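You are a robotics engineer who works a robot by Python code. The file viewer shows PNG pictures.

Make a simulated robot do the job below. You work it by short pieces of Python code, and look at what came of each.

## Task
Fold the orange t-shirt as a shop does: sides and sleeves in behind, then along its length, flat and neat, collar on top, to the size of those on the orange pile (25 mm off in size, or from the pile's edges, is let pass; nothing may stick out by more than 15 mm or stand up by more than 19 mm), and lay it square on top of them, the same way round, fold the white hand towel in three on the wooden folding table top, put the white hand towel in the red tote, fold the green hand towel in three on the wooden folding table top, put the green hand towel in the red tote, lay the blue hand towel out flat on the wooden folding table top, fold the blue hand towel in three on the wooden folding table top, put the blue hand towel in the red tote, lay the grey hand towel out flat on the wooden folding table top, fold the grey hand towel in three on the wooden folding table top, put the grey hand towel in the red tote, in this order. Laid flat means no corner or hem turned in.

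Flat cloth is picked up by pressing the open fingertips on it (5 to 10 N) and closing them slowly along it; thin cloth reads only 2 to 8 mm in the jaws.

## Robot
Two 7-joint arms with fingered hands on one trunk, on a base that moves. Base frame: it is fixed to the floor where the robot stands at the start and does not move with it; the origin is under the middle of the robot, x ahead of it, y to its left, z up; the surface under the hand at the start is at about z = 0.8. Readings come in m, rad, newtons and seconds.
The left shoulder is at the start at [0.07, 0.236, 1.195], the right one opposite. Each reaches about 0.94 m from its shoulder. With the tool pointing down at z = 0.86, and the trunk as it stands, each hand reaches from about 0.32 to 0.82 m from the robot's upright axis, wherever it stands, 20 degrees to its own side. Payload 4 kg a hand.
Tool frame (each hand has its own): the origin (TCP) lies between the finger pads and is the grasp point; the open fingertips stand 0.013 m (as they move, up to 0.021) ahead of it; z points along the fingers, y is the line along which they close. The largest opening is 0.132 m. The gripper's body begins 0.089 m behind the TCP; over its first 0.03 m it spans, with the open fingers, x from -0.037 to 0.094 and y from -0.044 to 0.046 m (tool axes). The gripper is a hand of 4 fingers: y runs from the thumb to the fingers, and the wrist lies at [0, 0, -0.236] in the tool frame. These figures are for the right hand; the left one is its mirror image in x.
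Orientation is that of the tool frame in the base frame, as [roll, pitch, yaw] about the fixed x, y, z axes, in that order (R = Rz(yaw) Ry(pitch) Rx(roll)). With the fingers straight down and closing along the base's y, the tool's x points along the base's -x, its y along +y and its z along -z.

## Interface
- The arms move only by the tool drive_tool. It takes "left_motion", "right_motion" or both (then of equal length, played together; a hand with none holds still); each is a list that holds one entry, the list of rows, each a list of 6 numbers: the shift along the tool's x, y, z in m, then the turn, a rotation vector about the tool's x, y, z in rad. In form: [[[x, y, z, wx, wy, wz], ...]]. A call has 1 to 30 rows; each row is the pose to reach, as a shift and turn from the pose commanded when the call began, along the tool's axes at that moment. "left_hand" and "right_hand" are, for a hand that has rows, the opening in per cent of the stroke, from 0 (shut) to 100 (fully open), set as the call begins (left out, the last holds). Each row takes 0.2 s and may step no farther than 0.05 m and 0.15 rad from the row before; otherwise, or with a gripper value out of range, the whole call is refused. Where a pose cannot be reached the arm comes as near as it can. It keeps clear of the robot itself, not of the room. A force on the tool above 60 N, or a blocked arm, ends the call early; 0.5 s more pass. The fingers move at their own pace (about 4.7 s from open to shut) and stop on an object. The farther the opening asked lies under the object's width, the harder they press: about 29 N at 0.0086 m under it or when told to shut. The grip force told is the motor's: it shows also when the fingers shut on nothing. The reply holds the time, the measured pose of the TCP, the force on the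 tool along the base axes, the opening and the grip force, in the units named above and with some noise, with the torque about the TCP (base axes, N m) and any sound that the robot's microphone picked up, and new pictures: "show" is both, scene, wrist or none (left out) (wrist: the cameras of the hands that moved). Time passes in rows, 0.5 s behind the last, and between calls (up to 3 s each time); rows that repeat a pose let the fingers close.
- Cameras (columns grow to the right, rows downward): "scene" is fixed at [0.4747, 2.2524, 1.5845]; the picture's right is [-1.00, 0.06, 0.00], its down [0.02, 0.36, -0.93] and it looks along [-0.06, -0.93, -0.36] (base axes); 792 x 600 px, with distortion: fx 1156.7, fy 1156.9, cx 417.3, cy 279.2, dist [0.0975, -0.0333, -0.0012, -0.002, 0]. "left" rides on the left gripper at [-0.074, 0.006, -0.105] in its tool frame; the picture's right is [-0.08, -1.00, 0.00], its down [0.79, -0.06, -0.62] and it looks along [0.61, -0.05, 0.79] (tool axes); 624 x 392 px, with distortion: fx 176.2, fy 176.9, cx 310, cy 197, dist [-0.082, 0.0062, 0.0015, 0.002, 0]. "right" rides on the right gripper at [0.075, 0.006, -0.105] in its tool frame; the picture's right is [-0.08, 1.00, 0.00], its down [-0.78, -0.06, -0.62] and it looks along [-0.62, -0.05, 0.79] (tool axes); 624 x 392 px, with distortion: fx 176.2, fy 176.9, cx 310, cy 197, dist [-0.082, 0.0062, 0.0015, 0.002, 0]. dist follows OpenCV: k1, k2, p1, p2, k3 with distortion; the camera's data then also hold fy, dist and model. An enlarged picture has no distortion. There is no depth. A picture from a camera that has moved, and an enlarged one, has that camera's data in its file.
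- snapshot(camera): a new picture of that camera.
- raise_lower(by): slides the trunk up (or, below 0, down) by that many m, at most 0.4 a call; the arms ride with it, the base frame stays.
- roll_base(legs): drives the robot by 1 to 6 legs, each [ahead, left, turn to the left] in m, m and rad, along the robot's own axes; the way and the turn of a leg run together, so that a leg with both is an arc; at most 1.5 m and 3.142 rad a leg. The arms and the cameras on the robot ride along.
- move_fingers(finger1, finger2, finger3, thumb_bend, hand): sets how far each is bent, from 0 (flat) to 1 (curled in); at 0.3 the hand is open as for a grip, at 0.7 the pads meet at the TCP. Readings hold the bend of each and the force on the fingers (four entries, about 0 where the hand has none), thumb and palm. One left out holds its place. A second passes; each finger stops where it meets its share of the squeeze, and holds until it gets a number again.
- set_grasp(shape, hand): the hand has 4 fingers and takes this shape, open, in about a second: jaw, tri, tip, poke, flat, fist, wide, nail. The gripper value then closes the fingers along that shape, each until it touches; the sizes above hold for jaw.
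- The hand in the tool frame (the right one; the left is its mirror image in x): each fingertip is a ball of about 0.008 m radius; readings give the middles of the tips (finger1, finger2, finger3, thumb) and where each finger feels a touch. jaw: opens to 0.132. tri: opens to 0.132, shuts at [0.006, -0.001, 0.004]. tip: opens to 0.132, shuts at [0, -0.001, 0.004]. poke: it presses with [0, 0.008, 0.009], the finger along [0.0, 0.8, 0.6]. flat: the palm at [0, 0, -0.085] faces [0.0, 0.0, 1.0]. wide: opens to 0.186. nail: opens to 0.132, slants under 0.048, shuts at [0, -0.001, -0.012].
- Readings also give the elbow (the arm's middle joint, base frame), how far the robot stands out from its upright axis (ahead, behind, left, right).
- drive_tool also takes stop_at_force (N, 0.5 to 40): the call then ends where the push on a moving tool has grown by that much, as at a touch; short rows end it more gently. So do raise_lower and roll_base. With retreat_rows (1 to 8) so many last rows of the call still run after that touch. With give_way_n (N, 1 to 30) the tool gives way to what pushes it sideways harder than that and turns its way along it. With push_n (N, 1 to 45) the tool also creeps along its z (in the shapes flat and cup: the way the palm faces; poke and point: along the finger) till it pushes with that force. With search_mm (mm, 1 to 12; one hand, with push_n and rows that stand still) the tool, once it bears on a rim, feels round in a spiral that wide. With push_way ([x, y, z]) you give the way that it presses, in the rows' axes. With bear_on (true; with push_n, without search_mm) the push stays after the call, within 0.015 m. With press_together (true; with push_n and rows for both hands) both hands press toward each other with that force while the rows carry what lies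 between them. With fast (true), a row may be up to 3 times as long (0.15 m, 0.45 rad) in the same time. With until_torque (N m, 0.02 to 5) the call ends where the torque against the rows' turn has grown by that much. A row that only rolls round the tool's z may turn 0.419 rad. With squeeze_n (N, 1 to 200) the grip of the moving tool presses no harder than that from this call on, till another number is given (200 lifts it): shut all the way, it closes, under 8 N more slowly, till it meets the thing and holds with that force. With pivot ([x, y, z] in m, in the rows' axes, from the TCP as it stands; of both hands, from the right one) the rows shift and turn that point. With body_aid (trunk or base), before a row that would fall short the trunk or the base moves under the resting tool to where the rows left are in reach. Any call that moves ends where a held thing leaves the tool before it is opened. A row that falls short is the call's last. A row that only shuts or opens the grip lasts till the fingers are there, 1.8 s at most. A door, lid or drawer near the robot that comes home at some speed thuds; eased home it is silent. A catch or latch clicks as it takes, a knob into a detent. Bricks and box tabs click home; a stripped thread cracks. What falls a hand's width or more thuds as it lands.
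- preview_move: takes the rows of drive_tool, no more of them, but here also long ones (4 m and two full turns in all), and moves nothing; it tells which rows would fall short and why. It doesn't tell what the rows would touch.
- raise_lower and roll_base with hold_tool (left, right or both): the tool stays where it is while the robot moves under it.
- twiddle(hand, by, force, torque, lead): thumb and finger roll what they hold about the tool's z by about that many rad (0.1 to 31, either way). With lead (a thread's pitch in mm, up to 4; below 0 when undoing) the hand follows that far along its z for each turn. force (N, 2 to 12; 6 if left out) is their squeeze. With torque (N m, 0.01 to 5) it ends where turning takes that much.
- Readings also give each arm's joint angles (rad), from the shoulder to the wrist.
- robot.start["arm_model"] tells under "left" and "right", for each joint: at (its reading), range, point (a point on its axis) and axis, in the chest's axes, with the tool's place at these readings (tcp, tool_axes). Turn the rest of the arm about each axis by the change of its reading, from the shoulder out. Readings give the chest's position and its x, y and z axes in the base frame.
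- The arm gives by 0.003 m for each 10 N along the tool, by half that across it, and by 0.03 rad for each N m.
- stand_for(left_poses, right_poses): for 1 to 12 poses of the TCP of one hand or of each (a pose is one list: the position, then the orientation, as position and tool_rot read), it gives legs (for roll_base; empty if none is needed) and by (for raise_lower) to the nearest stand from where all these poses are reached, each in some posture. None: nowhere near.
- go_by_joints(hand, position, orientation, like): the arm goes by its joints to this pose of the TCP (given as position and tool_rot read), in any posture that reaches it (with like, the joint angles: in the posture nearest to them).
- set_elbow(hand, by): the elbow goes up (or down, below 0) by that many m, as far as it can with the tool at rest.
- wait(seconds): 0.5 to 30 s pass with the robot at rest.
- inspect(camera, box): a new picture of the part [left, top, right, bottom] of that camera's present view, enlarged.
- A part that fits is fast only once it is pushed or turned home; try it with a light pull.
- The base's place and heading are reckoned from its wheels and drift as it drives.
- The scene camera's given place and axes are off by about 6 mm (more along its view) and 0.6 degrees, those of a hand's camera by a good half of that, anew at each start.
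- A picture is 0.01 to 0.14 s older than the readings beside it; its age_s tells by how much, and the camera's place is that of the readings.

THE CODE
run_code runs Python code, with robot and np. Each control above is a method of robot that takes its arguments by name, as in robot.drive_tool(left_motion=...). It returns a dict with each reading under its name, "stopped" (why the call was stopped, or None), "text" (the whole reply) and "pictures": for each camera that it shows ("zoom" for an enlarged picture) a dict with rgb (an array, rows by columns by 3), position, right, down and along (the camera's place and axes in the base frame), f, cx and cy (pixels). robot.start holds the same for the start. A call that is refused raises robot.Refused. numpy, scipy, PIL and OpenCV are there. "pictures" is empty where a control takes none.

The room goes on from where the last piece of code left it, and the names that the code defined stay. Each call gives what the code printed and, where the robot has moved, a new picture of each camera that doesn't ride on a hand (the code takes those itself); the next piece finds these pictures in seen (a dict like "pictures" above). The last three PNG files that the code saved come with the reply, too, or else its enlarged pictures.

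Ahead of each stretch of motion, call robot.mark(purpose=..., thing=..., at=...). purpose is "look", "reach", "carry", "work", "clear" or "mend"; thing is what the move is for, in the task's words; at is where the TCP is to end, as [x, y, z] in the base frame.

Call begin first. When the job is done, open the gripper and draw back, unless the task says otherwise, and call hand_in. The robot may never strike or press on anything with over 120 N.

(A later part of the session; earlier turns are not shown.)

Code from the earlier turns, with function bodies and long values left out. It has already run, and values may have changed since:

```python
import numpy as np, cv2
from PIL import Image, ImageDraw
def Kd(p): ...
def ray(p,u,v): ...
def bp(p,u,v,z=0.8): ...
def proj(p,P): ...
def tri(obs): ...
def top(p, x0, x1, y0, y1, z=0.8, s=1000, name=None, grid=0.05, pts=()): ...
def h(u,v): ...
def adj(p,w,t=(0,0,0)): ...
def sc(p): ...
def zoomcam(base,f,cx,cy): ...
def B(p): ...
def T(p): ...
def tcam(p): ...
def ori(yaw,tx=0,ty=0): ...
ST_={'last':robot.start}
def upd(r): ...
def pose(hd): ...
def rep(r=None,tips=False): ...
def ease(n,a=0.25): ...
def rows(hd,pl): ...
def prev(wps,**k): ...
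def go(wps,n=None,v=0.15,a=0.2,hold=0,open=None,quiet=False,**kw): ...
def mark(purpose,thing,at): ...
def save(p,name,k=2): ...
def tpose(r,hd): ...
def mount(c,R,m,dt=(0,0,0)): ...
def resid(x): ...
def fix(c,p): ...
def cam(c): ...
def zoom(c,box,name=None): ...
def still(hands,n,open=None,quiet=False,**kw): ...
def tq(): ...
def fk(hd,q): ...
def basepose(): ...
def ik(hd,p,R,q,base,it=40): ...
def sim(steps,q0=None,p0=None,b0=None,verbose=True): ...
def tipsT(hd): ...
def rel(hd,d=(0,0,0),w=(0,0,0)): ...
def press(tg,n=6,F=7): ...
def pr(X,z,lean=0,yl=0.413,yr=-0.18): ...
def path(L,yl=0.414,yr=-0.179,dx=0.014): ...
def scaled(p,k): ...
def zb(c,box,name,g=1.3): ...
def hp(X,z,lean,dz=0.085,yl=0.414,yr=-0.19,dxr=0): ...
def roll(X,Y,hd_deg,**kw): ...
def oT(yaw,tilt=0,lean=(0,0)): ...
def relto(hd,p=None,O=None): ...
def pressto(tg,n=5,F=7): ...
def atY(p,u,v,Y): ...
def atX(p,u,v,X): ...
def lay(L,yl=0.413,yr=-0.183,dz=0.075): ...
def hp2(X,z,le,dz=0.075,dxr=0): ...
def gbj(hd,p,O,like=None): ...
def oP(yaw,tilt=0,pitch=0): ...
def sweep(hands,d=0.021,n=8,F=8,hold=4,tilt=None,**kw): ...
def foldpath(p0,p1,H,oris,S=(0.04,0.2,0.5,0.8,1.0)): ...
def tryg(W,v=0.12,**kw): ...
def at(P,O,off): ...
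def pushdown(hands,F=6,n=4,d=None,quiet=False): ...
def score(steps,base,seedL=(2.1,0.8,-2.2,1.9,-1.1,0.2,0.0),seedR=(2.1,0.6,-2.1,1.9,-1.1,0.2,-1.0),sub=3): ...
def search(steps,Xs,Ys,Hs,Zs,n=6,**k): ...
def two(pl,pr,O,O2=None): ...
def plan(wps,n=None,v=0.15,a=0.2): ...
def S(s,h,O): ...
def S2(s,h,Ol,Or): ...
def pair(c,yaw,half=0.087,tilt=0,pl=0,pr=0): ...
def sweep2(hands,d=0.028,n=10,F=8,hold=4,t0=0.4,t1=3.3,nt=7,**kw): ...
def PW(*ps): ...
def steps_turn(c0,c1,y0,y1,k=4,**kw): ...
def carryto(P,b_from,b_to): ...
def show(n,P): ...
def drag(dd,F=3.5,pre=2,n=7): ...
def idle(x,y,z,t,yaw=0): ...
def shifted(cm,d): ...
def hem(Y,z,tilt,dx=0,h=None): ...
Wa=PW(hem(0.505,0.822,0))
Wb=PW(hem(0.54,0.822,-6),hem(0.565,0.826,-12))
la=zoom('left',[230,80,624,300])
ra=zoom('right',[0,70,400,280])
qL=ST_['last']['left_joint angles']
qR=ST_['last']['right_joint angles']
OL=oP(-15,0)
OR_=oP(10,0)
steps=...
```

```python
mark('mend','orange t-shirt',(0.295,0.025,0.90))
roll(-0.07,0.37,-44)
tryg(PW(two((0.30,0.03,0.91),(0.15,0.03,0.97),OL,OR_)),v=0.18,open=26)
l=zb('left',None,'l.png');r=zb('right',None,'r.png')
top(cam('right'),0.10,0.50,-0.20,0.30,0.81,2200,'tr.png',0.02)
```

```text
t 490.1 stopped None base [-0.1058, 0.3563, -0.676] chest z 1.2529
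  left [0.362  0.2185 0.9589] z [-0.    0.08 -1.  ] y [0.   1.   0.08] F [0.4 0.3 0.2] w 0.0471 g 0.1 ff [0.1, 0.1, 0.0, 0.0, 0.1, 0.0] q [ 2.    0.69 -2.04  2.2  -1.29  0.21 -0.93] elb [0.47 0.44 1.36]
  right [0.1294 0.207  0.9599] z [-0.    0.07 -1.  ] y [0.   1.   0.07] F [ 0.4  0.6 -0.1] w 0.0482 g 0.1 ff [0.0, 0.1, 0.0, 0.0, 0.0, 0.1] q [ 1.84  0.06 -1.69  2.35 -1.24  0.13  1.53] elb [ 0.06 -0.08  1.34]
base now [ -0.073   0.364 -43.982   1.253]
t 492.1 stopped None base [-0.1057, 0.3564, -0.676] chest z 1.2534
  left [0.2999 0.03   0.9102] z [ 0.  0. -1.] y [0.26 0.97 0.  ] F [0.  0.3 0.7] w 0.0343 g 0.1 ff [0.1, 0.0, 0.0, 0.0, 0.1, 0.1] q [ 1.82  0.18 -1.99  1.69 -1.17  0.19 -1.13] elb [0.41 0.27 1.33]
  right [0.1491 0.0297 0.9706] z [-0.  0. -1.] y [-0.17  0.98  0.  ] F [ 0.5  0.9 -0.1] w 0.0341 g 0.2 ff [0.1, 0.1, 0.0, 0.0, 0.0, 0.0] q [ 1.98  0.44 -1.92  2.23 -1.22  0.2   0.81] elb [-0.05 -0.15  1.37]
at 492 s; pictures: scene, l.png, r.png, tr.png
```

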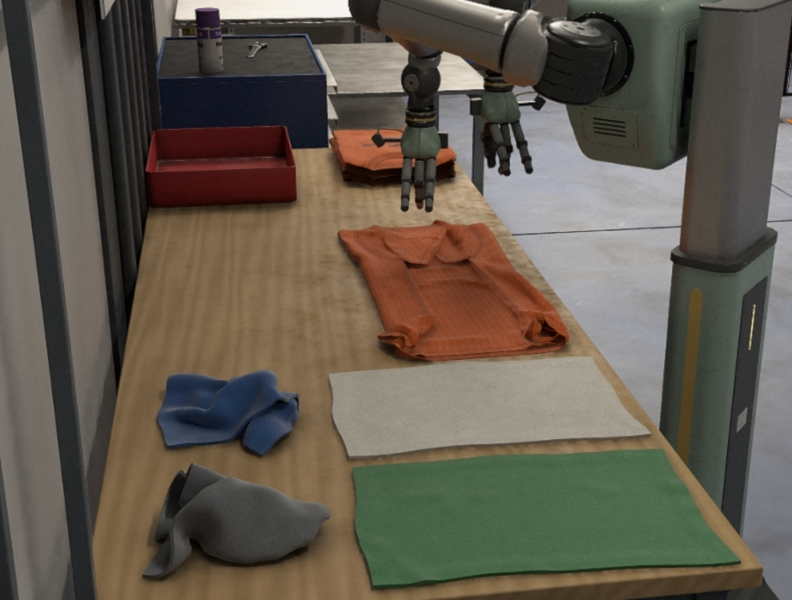

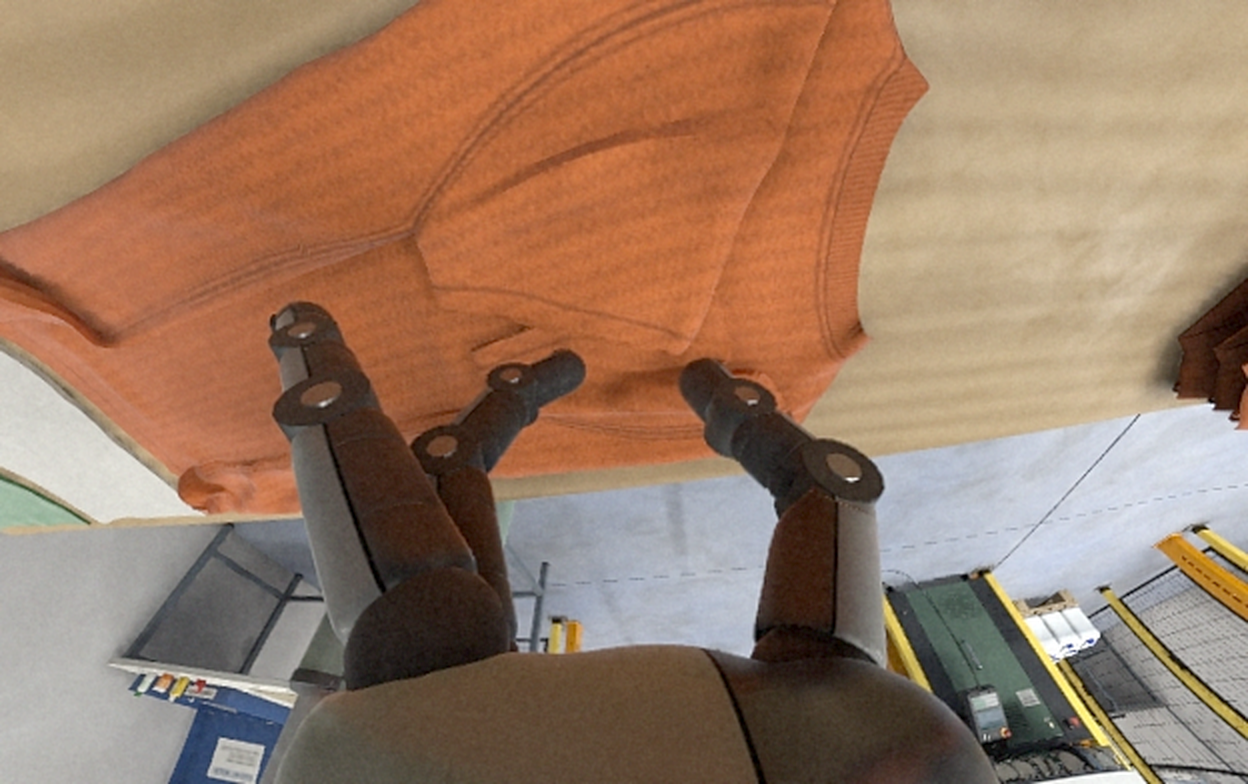

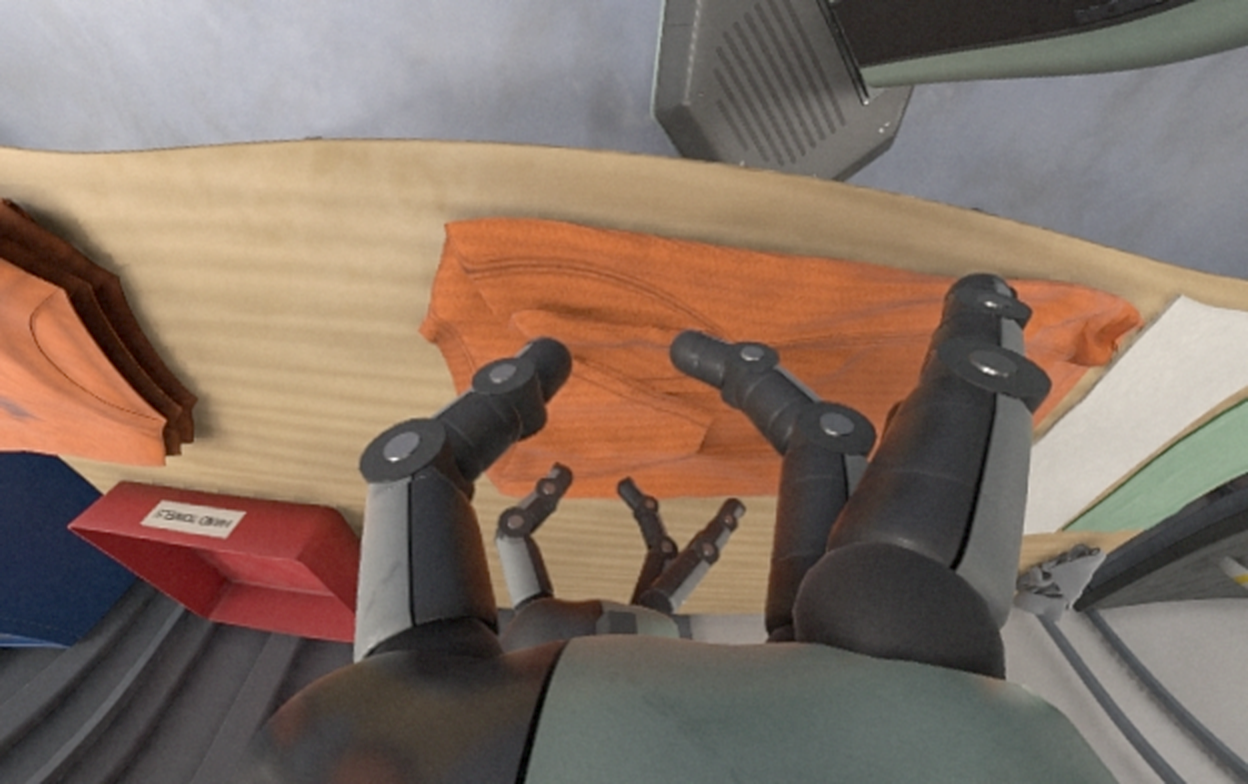

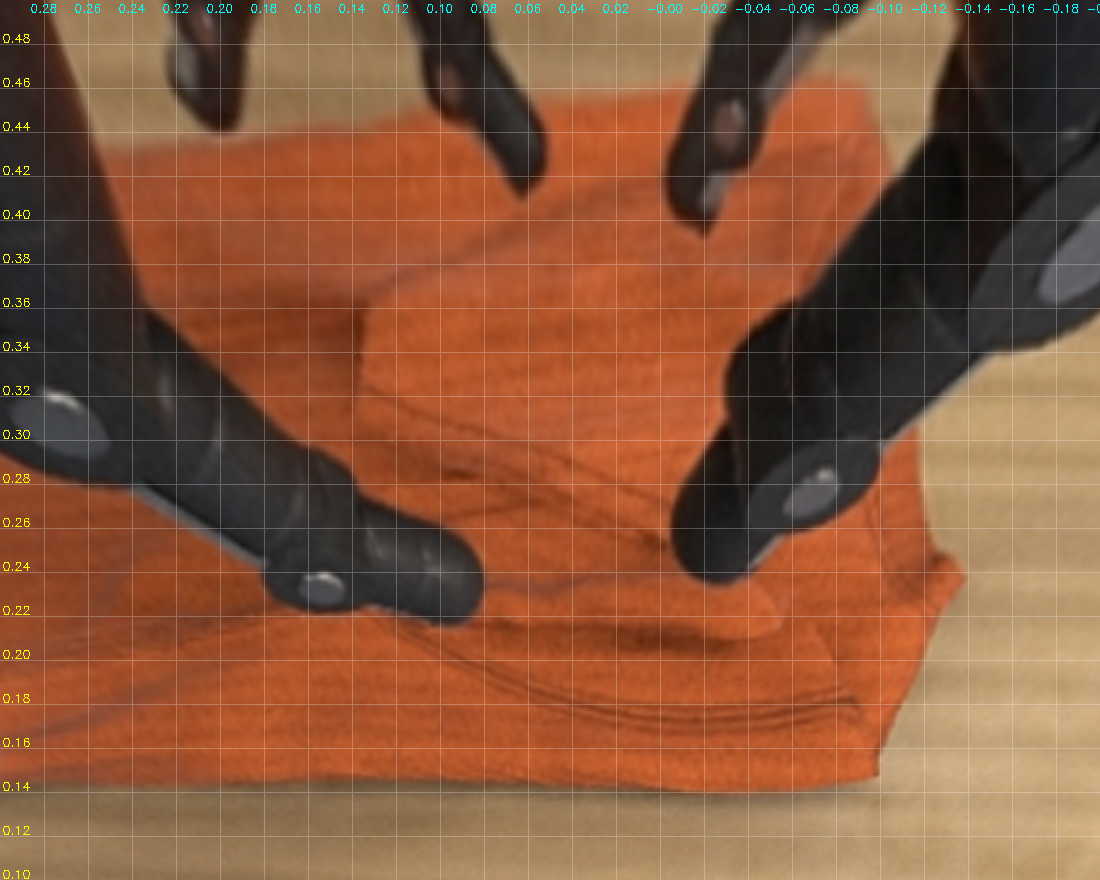

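```python
l=zb('left',[195,100,415,235],'l.png',1.1);r=zb('right',[215,125,395,245],'r.png',1.1)
top(zoom('left',[150,0,480,240]),0.14,0.46,-0.16,0.22,0.812,2800,'tl.png',0.02)
```

```text
at 492 s; pictures: l.png, r.png, tl.png
```

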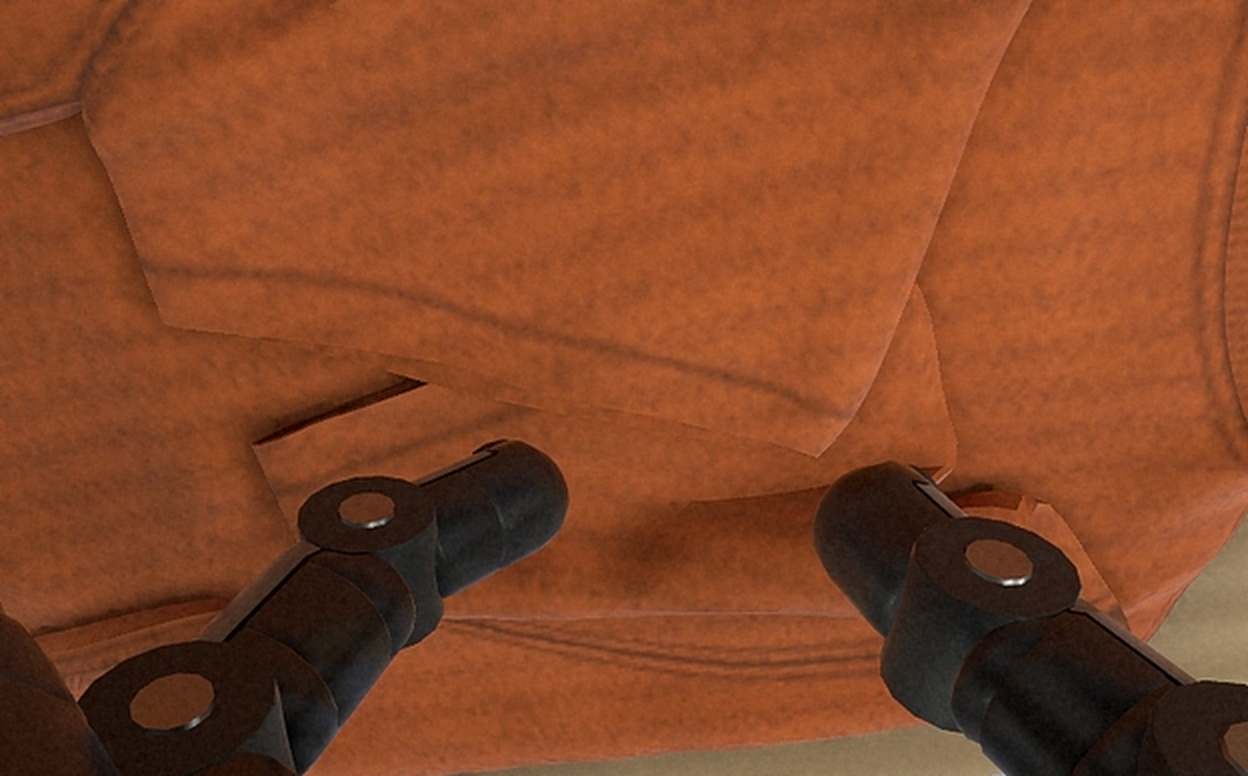

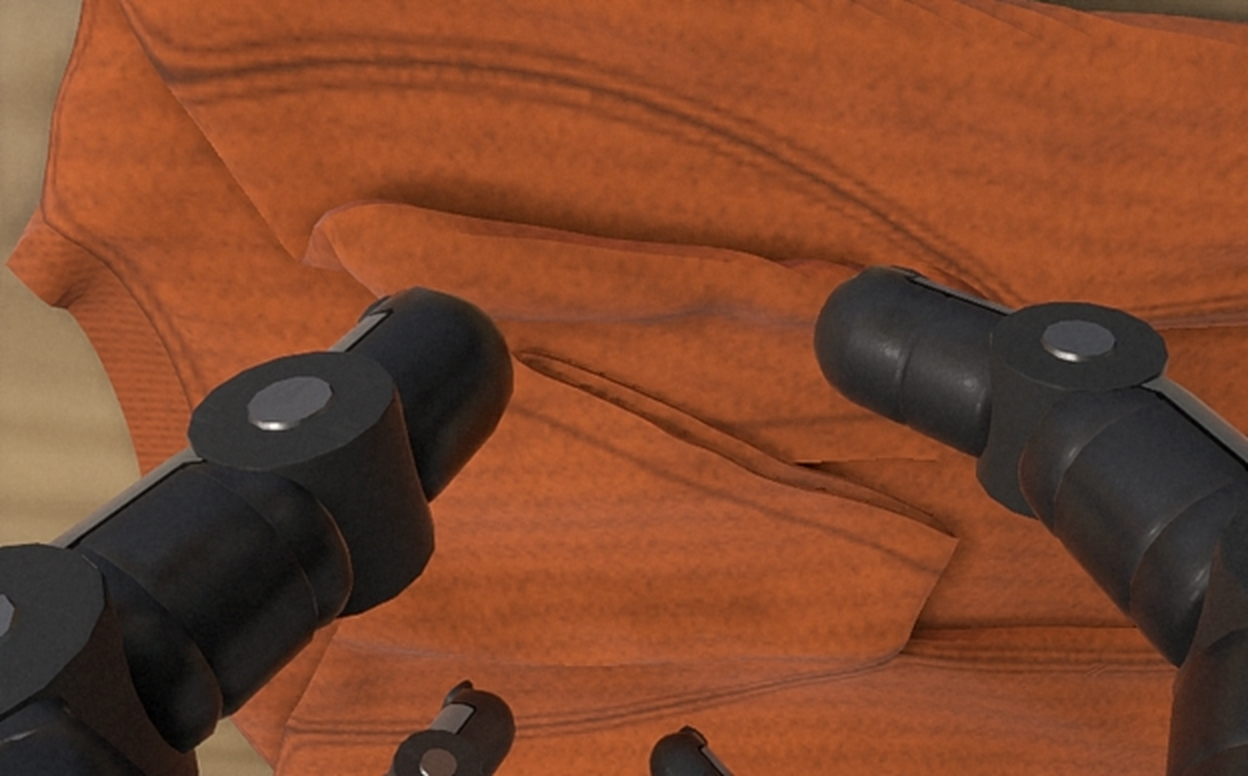

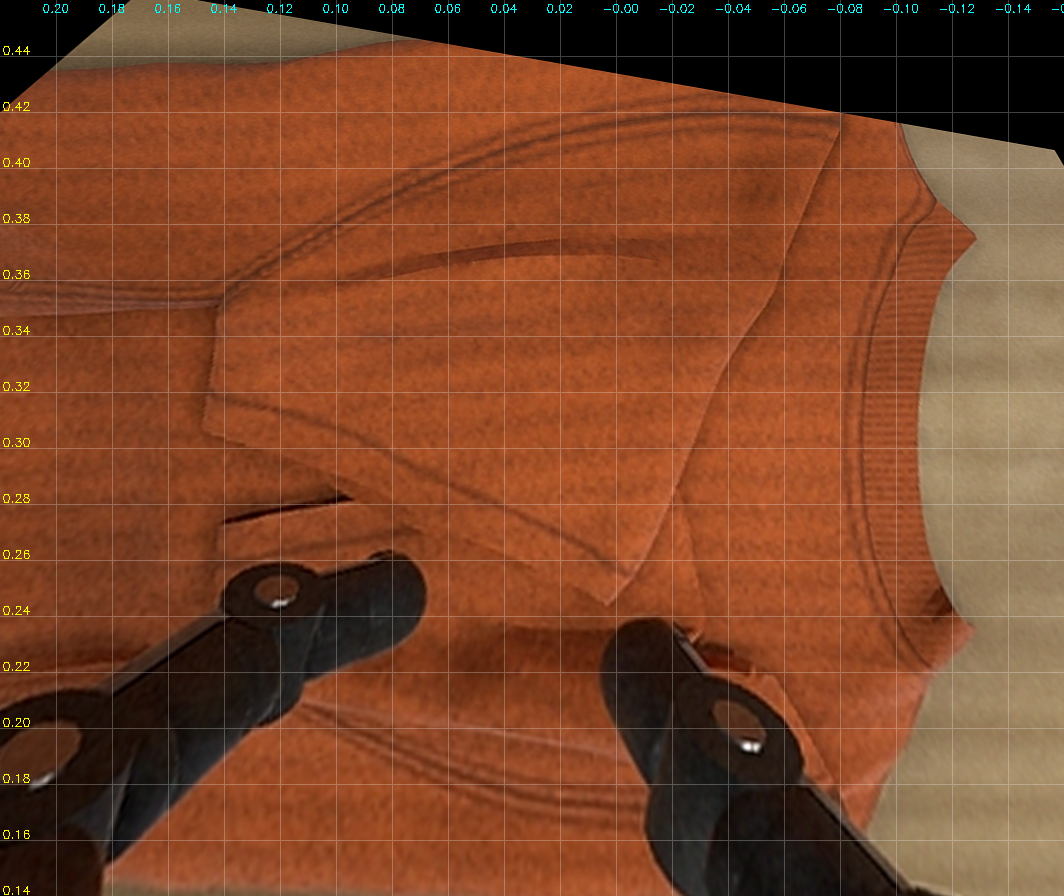

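```python
print(tri([(l,820,457),(r,517,355)]),tri([(l,163,323),(r,957,540)]))
OL=oP(-20,0)
mark('mend','orange t-shirt',(0.281,0.042,0.82))
tryg({'left':[((0.283,0.042,0.86),OL),((0.281,0.042,0.829),OL)]},v=0.12,quiet=True)
pressto({'left':(None,OL)},n=6,F=7)
l=zb('left',[215,110,405,250],'l.png')
```

```text
(array([0.24764377, 0.00085951, 0.81840169]), [np.float64(0.002055394535988734), np.float64(0.0020553945359887086)]) (array([0.30755377, 0.14212862, 0.81480857]), [np.float64(0.0035130448707836833), np.float64(0.0035130448707836074)])
t 495.0 stopped None base [-0.1057, 0.3564, -0.676] chest z 1.2529
  left [0.2805 0.0416 0.8205] z [-0. -0. -1.] y [ 0.34  0.94 -0.  ] F [0.8 0.1 4.9] w 0.0345 g 0.0 ff [0.1, 0.0, 0.0, 0.0, 0.0, 0.1] q [ 1.67  0.13 -2.09  1.66 -1.05  0.06 -1.2 ] elb [0.41 0.26 1.27]
  right [0.1489 0.0296 0.9705] z [-0.  0. -1.] y [-0.17  0.98  0.  ] F [ 0.2  0.8 -0.1] w 0.0341 g 0.0 ff [0.0, 0.0, 0.0, 0.1, 0.0, 0.1] q [ 1.98  0.44 -1.92  2.23 -1.22  0.2   0.82] elb [-0.05 -0.15  1.37]
   left tool torque [-0.01 -0.01 -0.01] tool F [-0.7  0.4 -4.9]
   right tool torque [0.15 0.05 0.  ] tool F [-0.3  0.7  0.1]
at 495 s; pictures: scene, l.png
```

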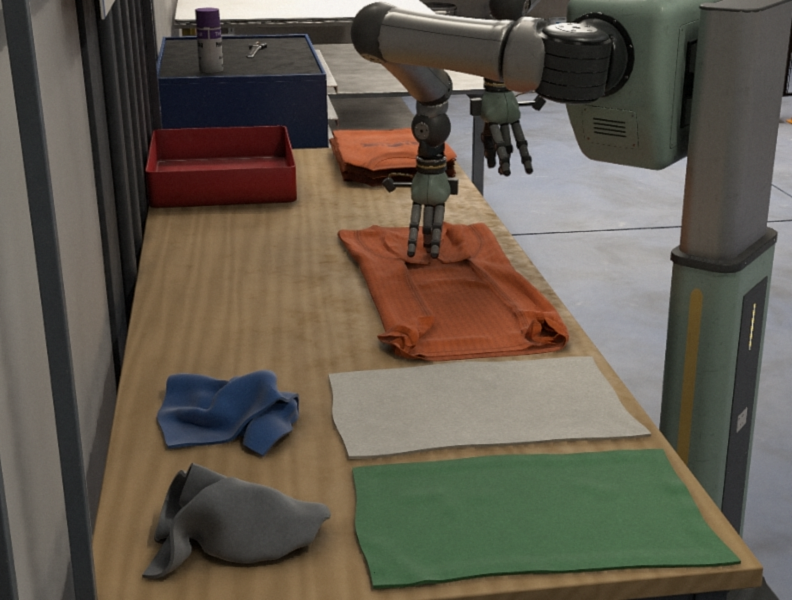

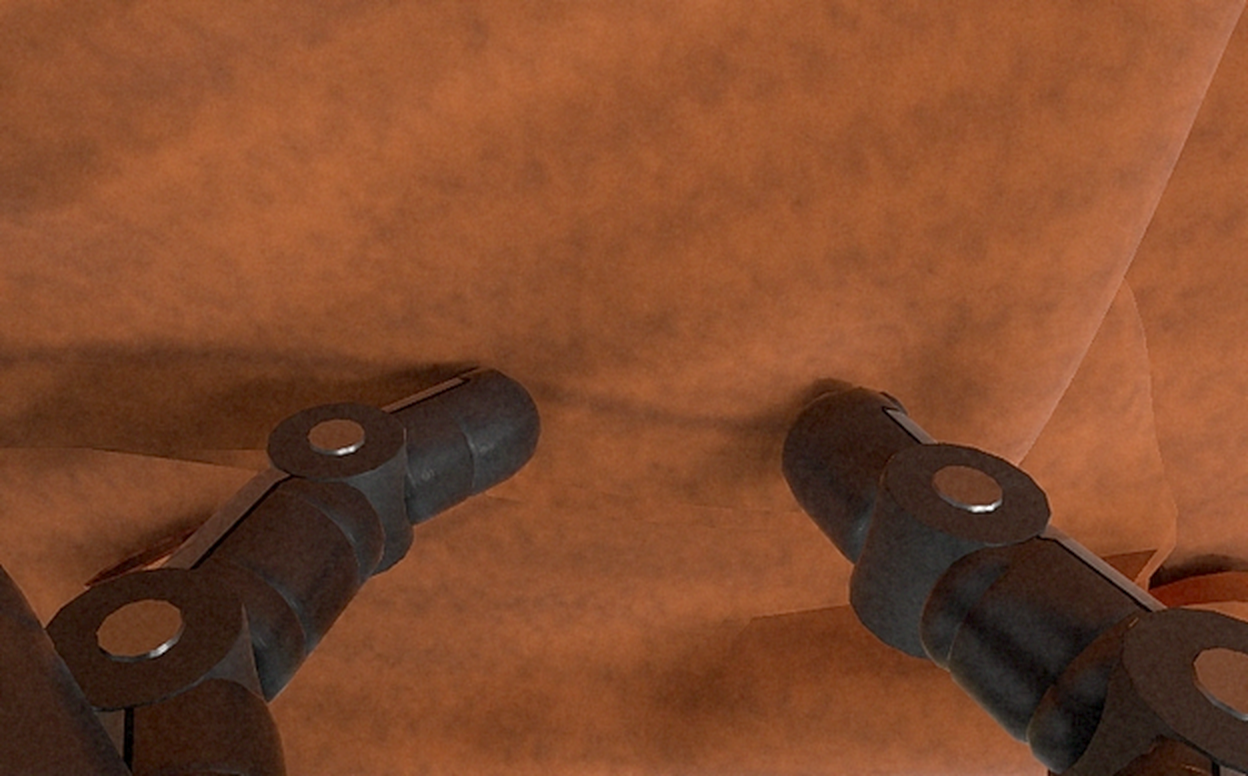

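```python
still(['left'],10,open=0,push_n=7)
l=zb('left',[215,110,405,250],'l0.png')
tryg({'left':[((0.285,0.042,0.85),OL),((0.32,0.04,0.90),OL)]},v=0.1)
l=zb('left',None,'l.png');r=zb('right',[215,125,395,280],'r.png')
```

```text
t 499.2 stopped None base [-0.1057, 0.3564, -0.676] chest z 1.2527
  left [0.2807 0.0408 0.8195] z [-0. -0. -1.] y [ 0.34  0.94 -0.  ] F [-0.4  0.4  6.8] w 0.0059 g 29.6 ff [0.0, 0.0, 0.0, 0.0, 0.0, 0.0] q [ 1.67  0.13 -2.1   1.66 -1.05  0.06 -1.21] elb [0.41 0.26 1.27]
  right [0.1488 0.0297 0.9705] z [-0.  0. -1.] y [-0.17  0.98  0.  ] F [ 0.4  1.  -0.3] w 0.0341 g 0.0 ff [0.0, 0.0, 0.0, 0.0, 0.1, 0.0] q [ 1.98  0.44 -1.92  2.23 -1.22  0.2   0.82] elb [-0.05 -0.15  1.37]
t 500.9 stopped None base [-0.1057, 0.3564, -0.676] chest z 1.2529
  left [0.3198 0.0404 0.8977] z [-0.  0. -1.] y [ 0.35  0.94 -0.  ] F [ 0.   0.3 -0.1] w 0.0057 g 29.1 ff [0.0, 0.0, 0.0, 0.1, 0.0, 0.1] q [ 1.82  0.22 -2.04  1.7  -1.14  0.18 -1.27] elb [0.42 0.29 1.32]
  right [0.1491 0.0297 0.9705] z [-0.  0. -1.] y [-0.17  0.98  0.  ] F [ 0.1  0.7 -0.2] w 0.0341 g 0.1 ff [0.0, 0.0, 0.0, 0.1, 0.1, 0.0] q [ 1.98  0.44 -1.92  2.23 -1.22  0.2   0.82] elb [-0.05 -0.15  1.37]
at 501 s; pictures: scene, l0.png, l.png, r.png
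```

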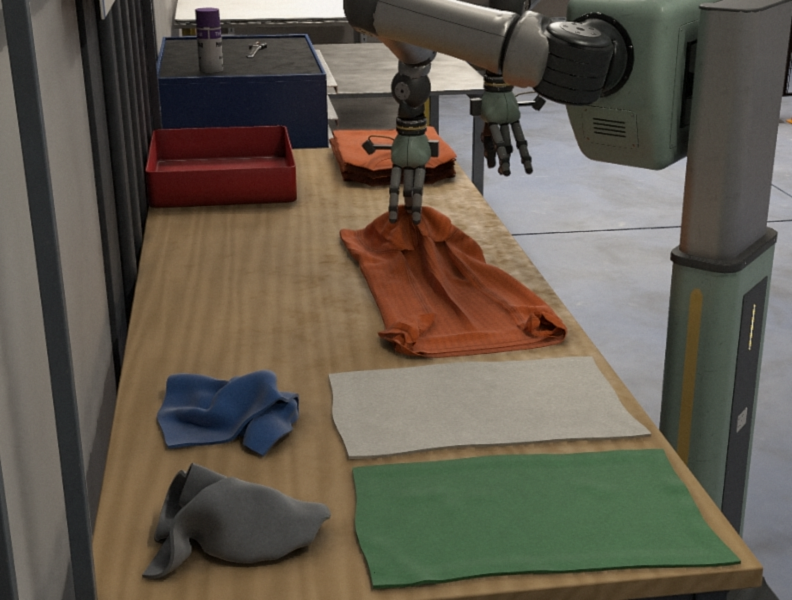

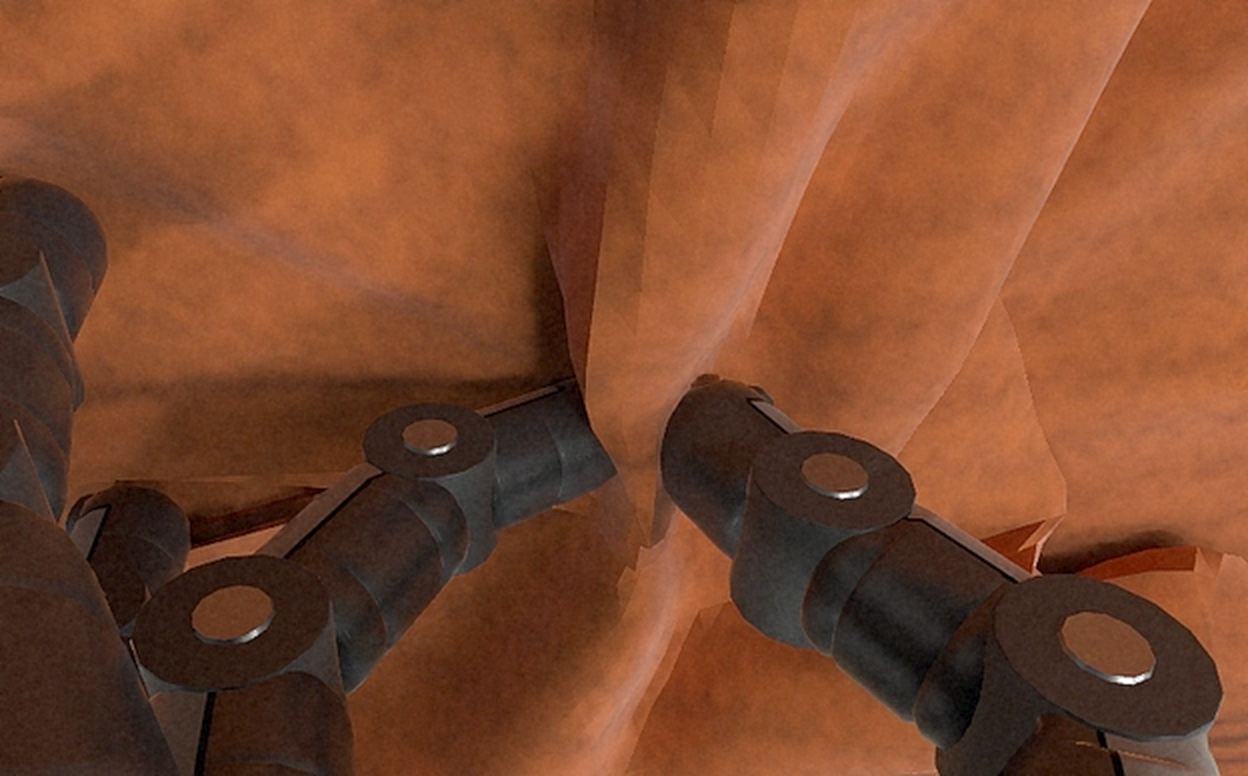

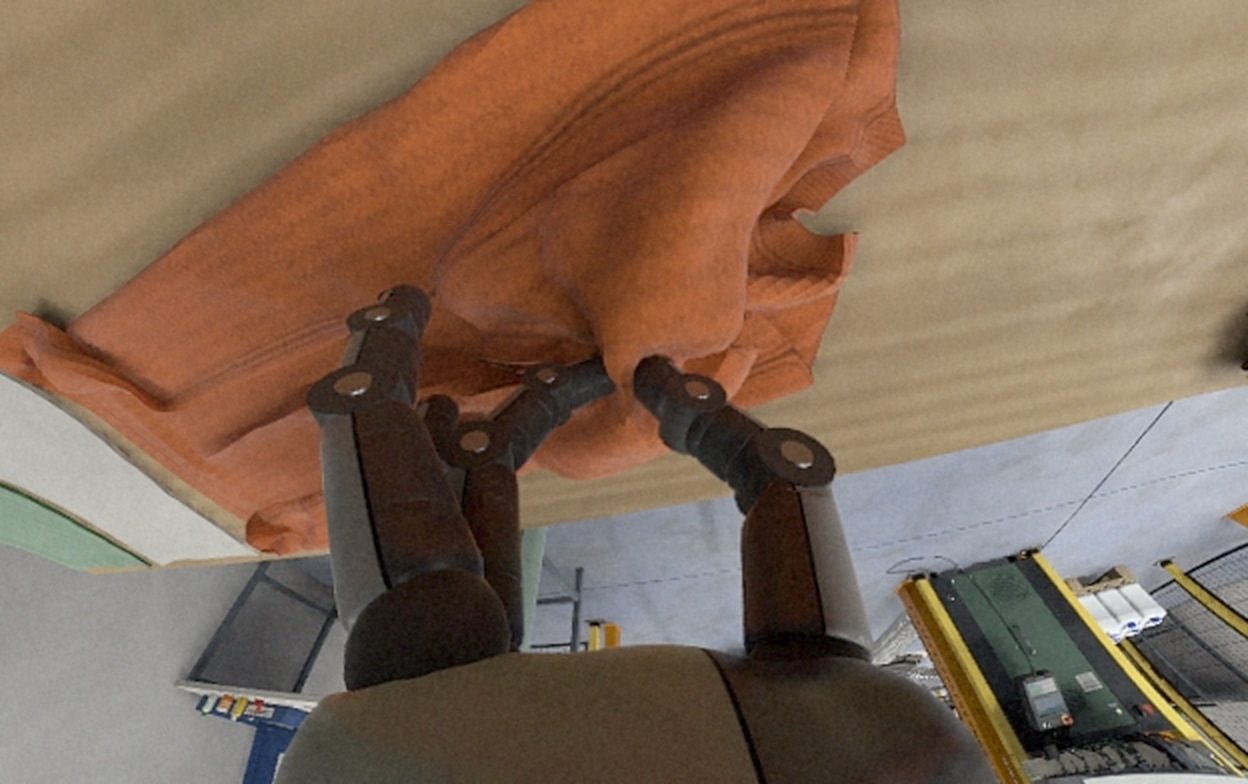

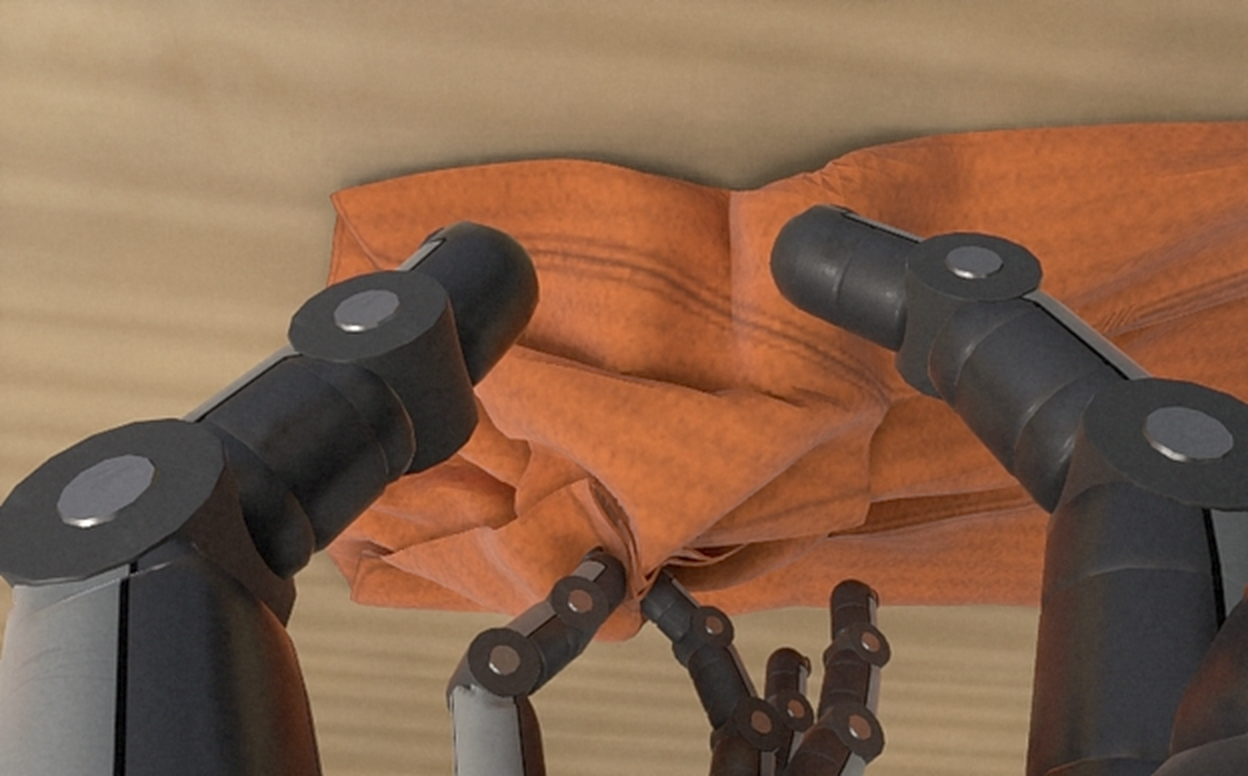

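```python
mark('mend','orange t-shirt',(0.278,0.042,0.82))
tryg({'left':[((0.29,0.042,0.86),OL),((0.278,0.042,0.826),OL)]},v=0.08,quiet=True)
still(['left'],8,open=34,push_n=4,quiet=True)
tryg(PW(two((0.29,0.04,0.88),(0.15,0.03,0.96),OL,OR_),two((0.39,0.02,0.94),(0.19,0.02,0.94),oP(0),oP(0))),v=0.15)
l=zb('left',None,'l.png');r=zb('right',None,'r.png');s=zb('scene',[320,190,590,370],'s.png',1.2)
```

```text
t 508.4 stopped None base [-0.1057, 0.3564, -0.676] chest z 1.2529
  left [0.3901 0.0197 0.9398] z [ 0.  0. -1.] y [0. 1. 0.] F [0.2 0.2 0.6] w 0.0453 g 0.0 ff [0.0, 0.0, 0.0, 0.0, 0.0, 0.0] q [ 1.84  0.26 -1.99  1.49 -1.24  0.28 -1.15] elb [0.42 0.3  1.33]
  right [0.1901 0.0204 0.9401] z [-0. -0. -1.] y [ 0.  1. -0.] F [ 0.4  0.3 -0.2] w 0.0341 g 0.1 ff [0.0, 0.0, 0.0, 0.0, 0.1, 0.1] q [ 1.9   0.36 -1.94  2.06 -1.21  0.15  0.9 ] elb [-0.02 -0.14  1.35]
at 508 s; pictures: scene, l.png, r.png, s.png
```

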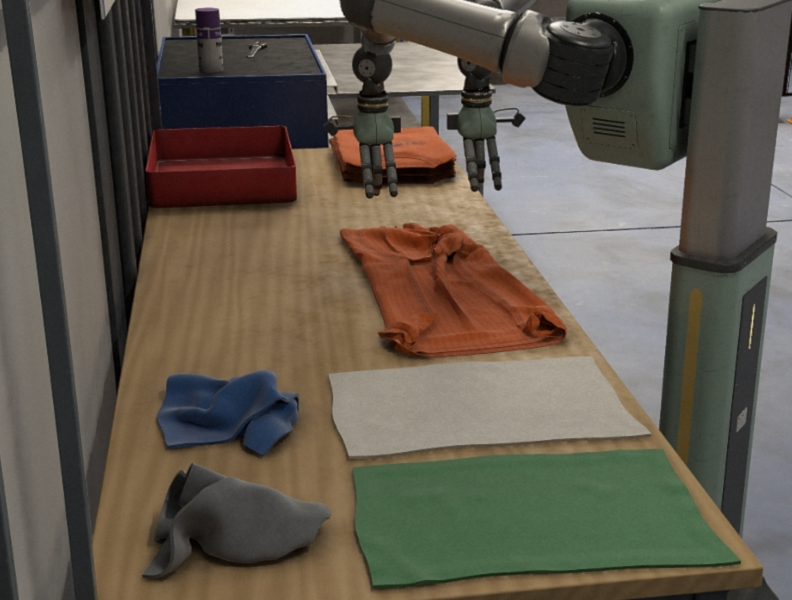

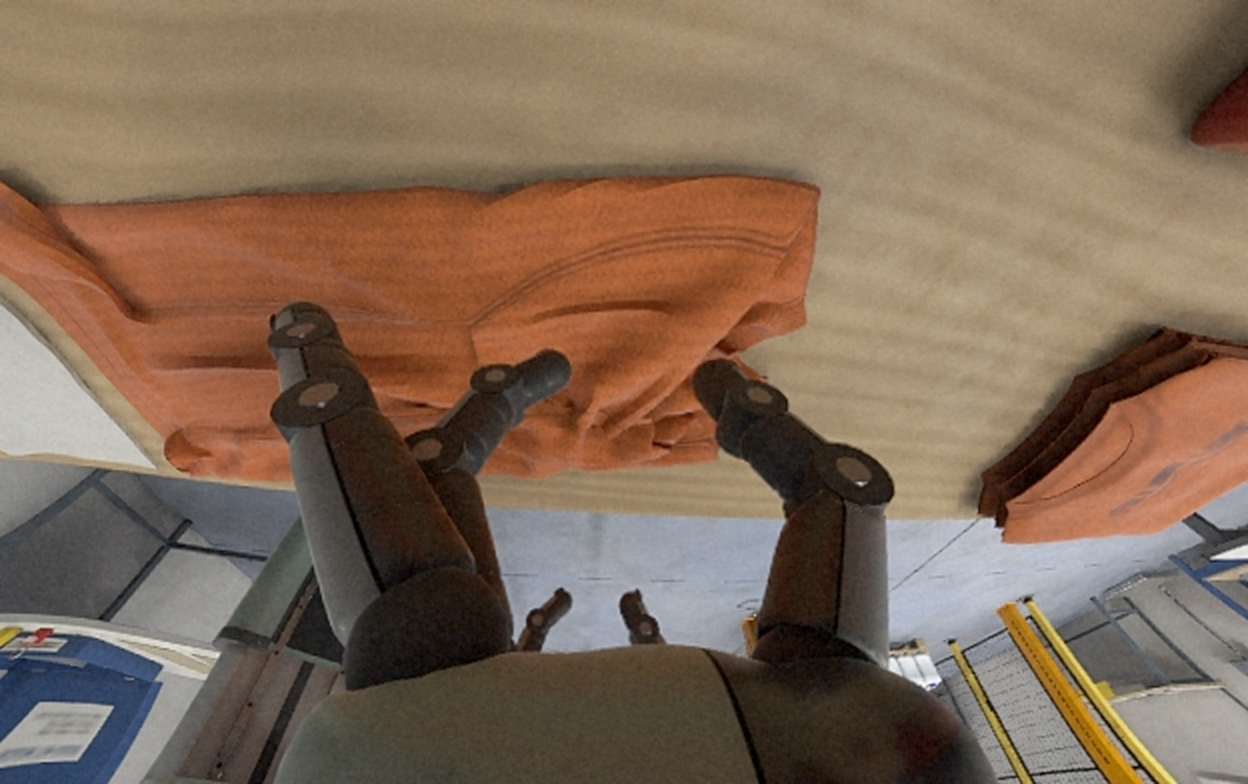

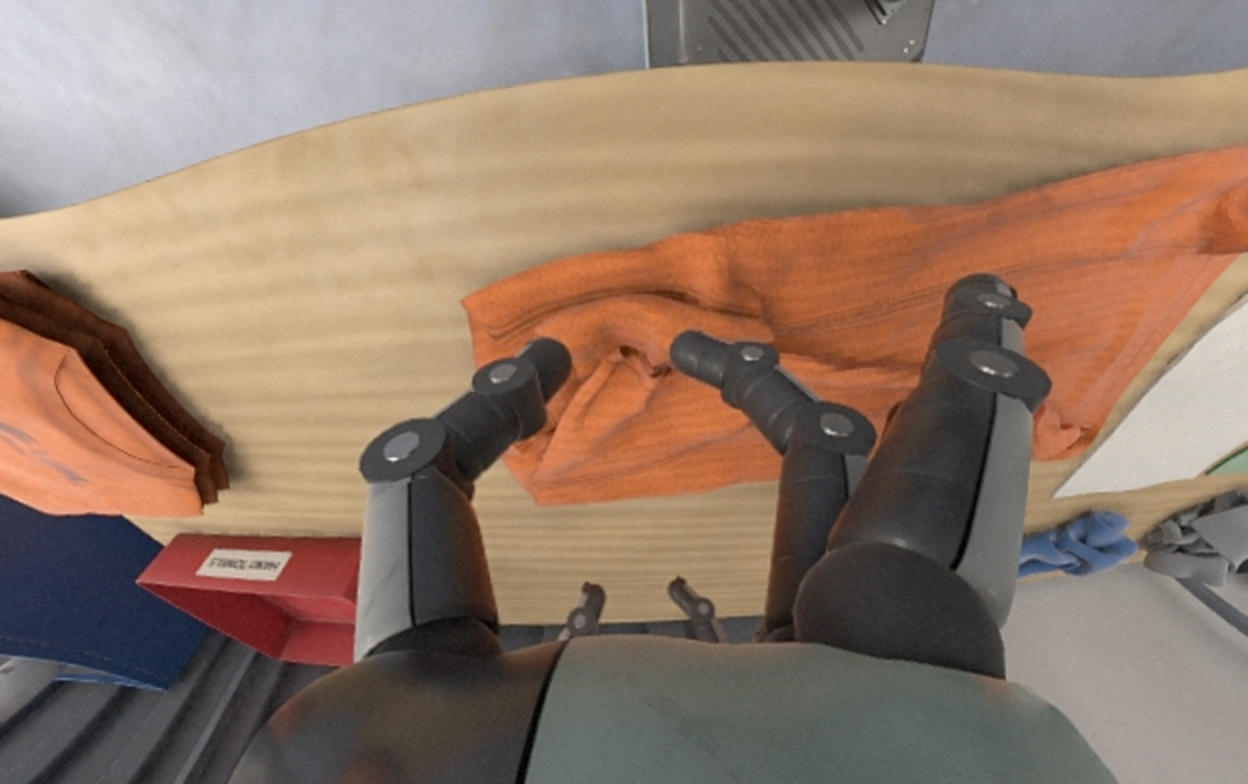

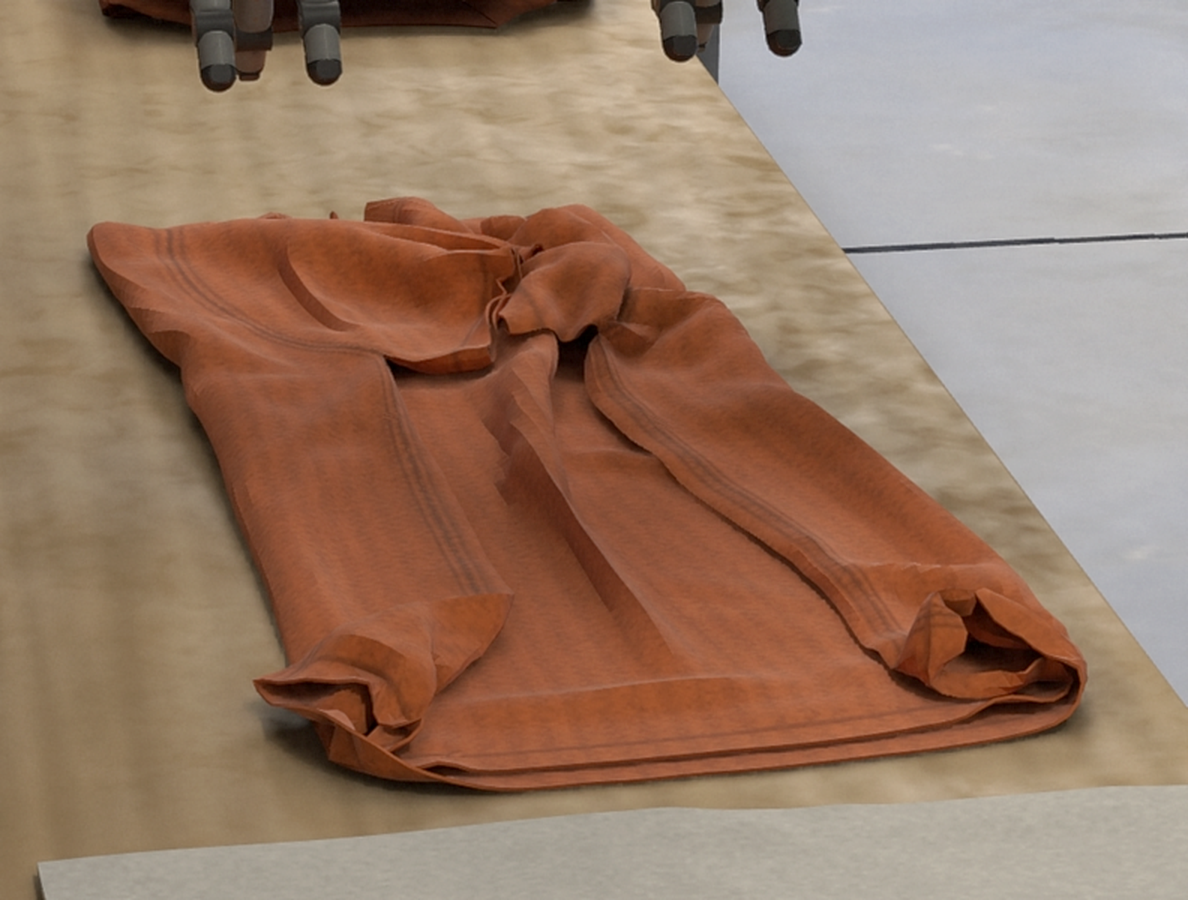

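```python
top(zoom('left',[130,70,440,260]),0.10,0.50,-0.18,0.32,0.81,2200,'tl.png',0.02)
top(zoom('right',[200,80,510,270]),0.10,0.50,-0.18,0.32,0.81,2200,'tr.png',0.02)
s=zb('scene',[335,210,505,290],'s.png',1.3)
```

```text
at 508 s; pictures: tl.png, tr.png, s.png
```

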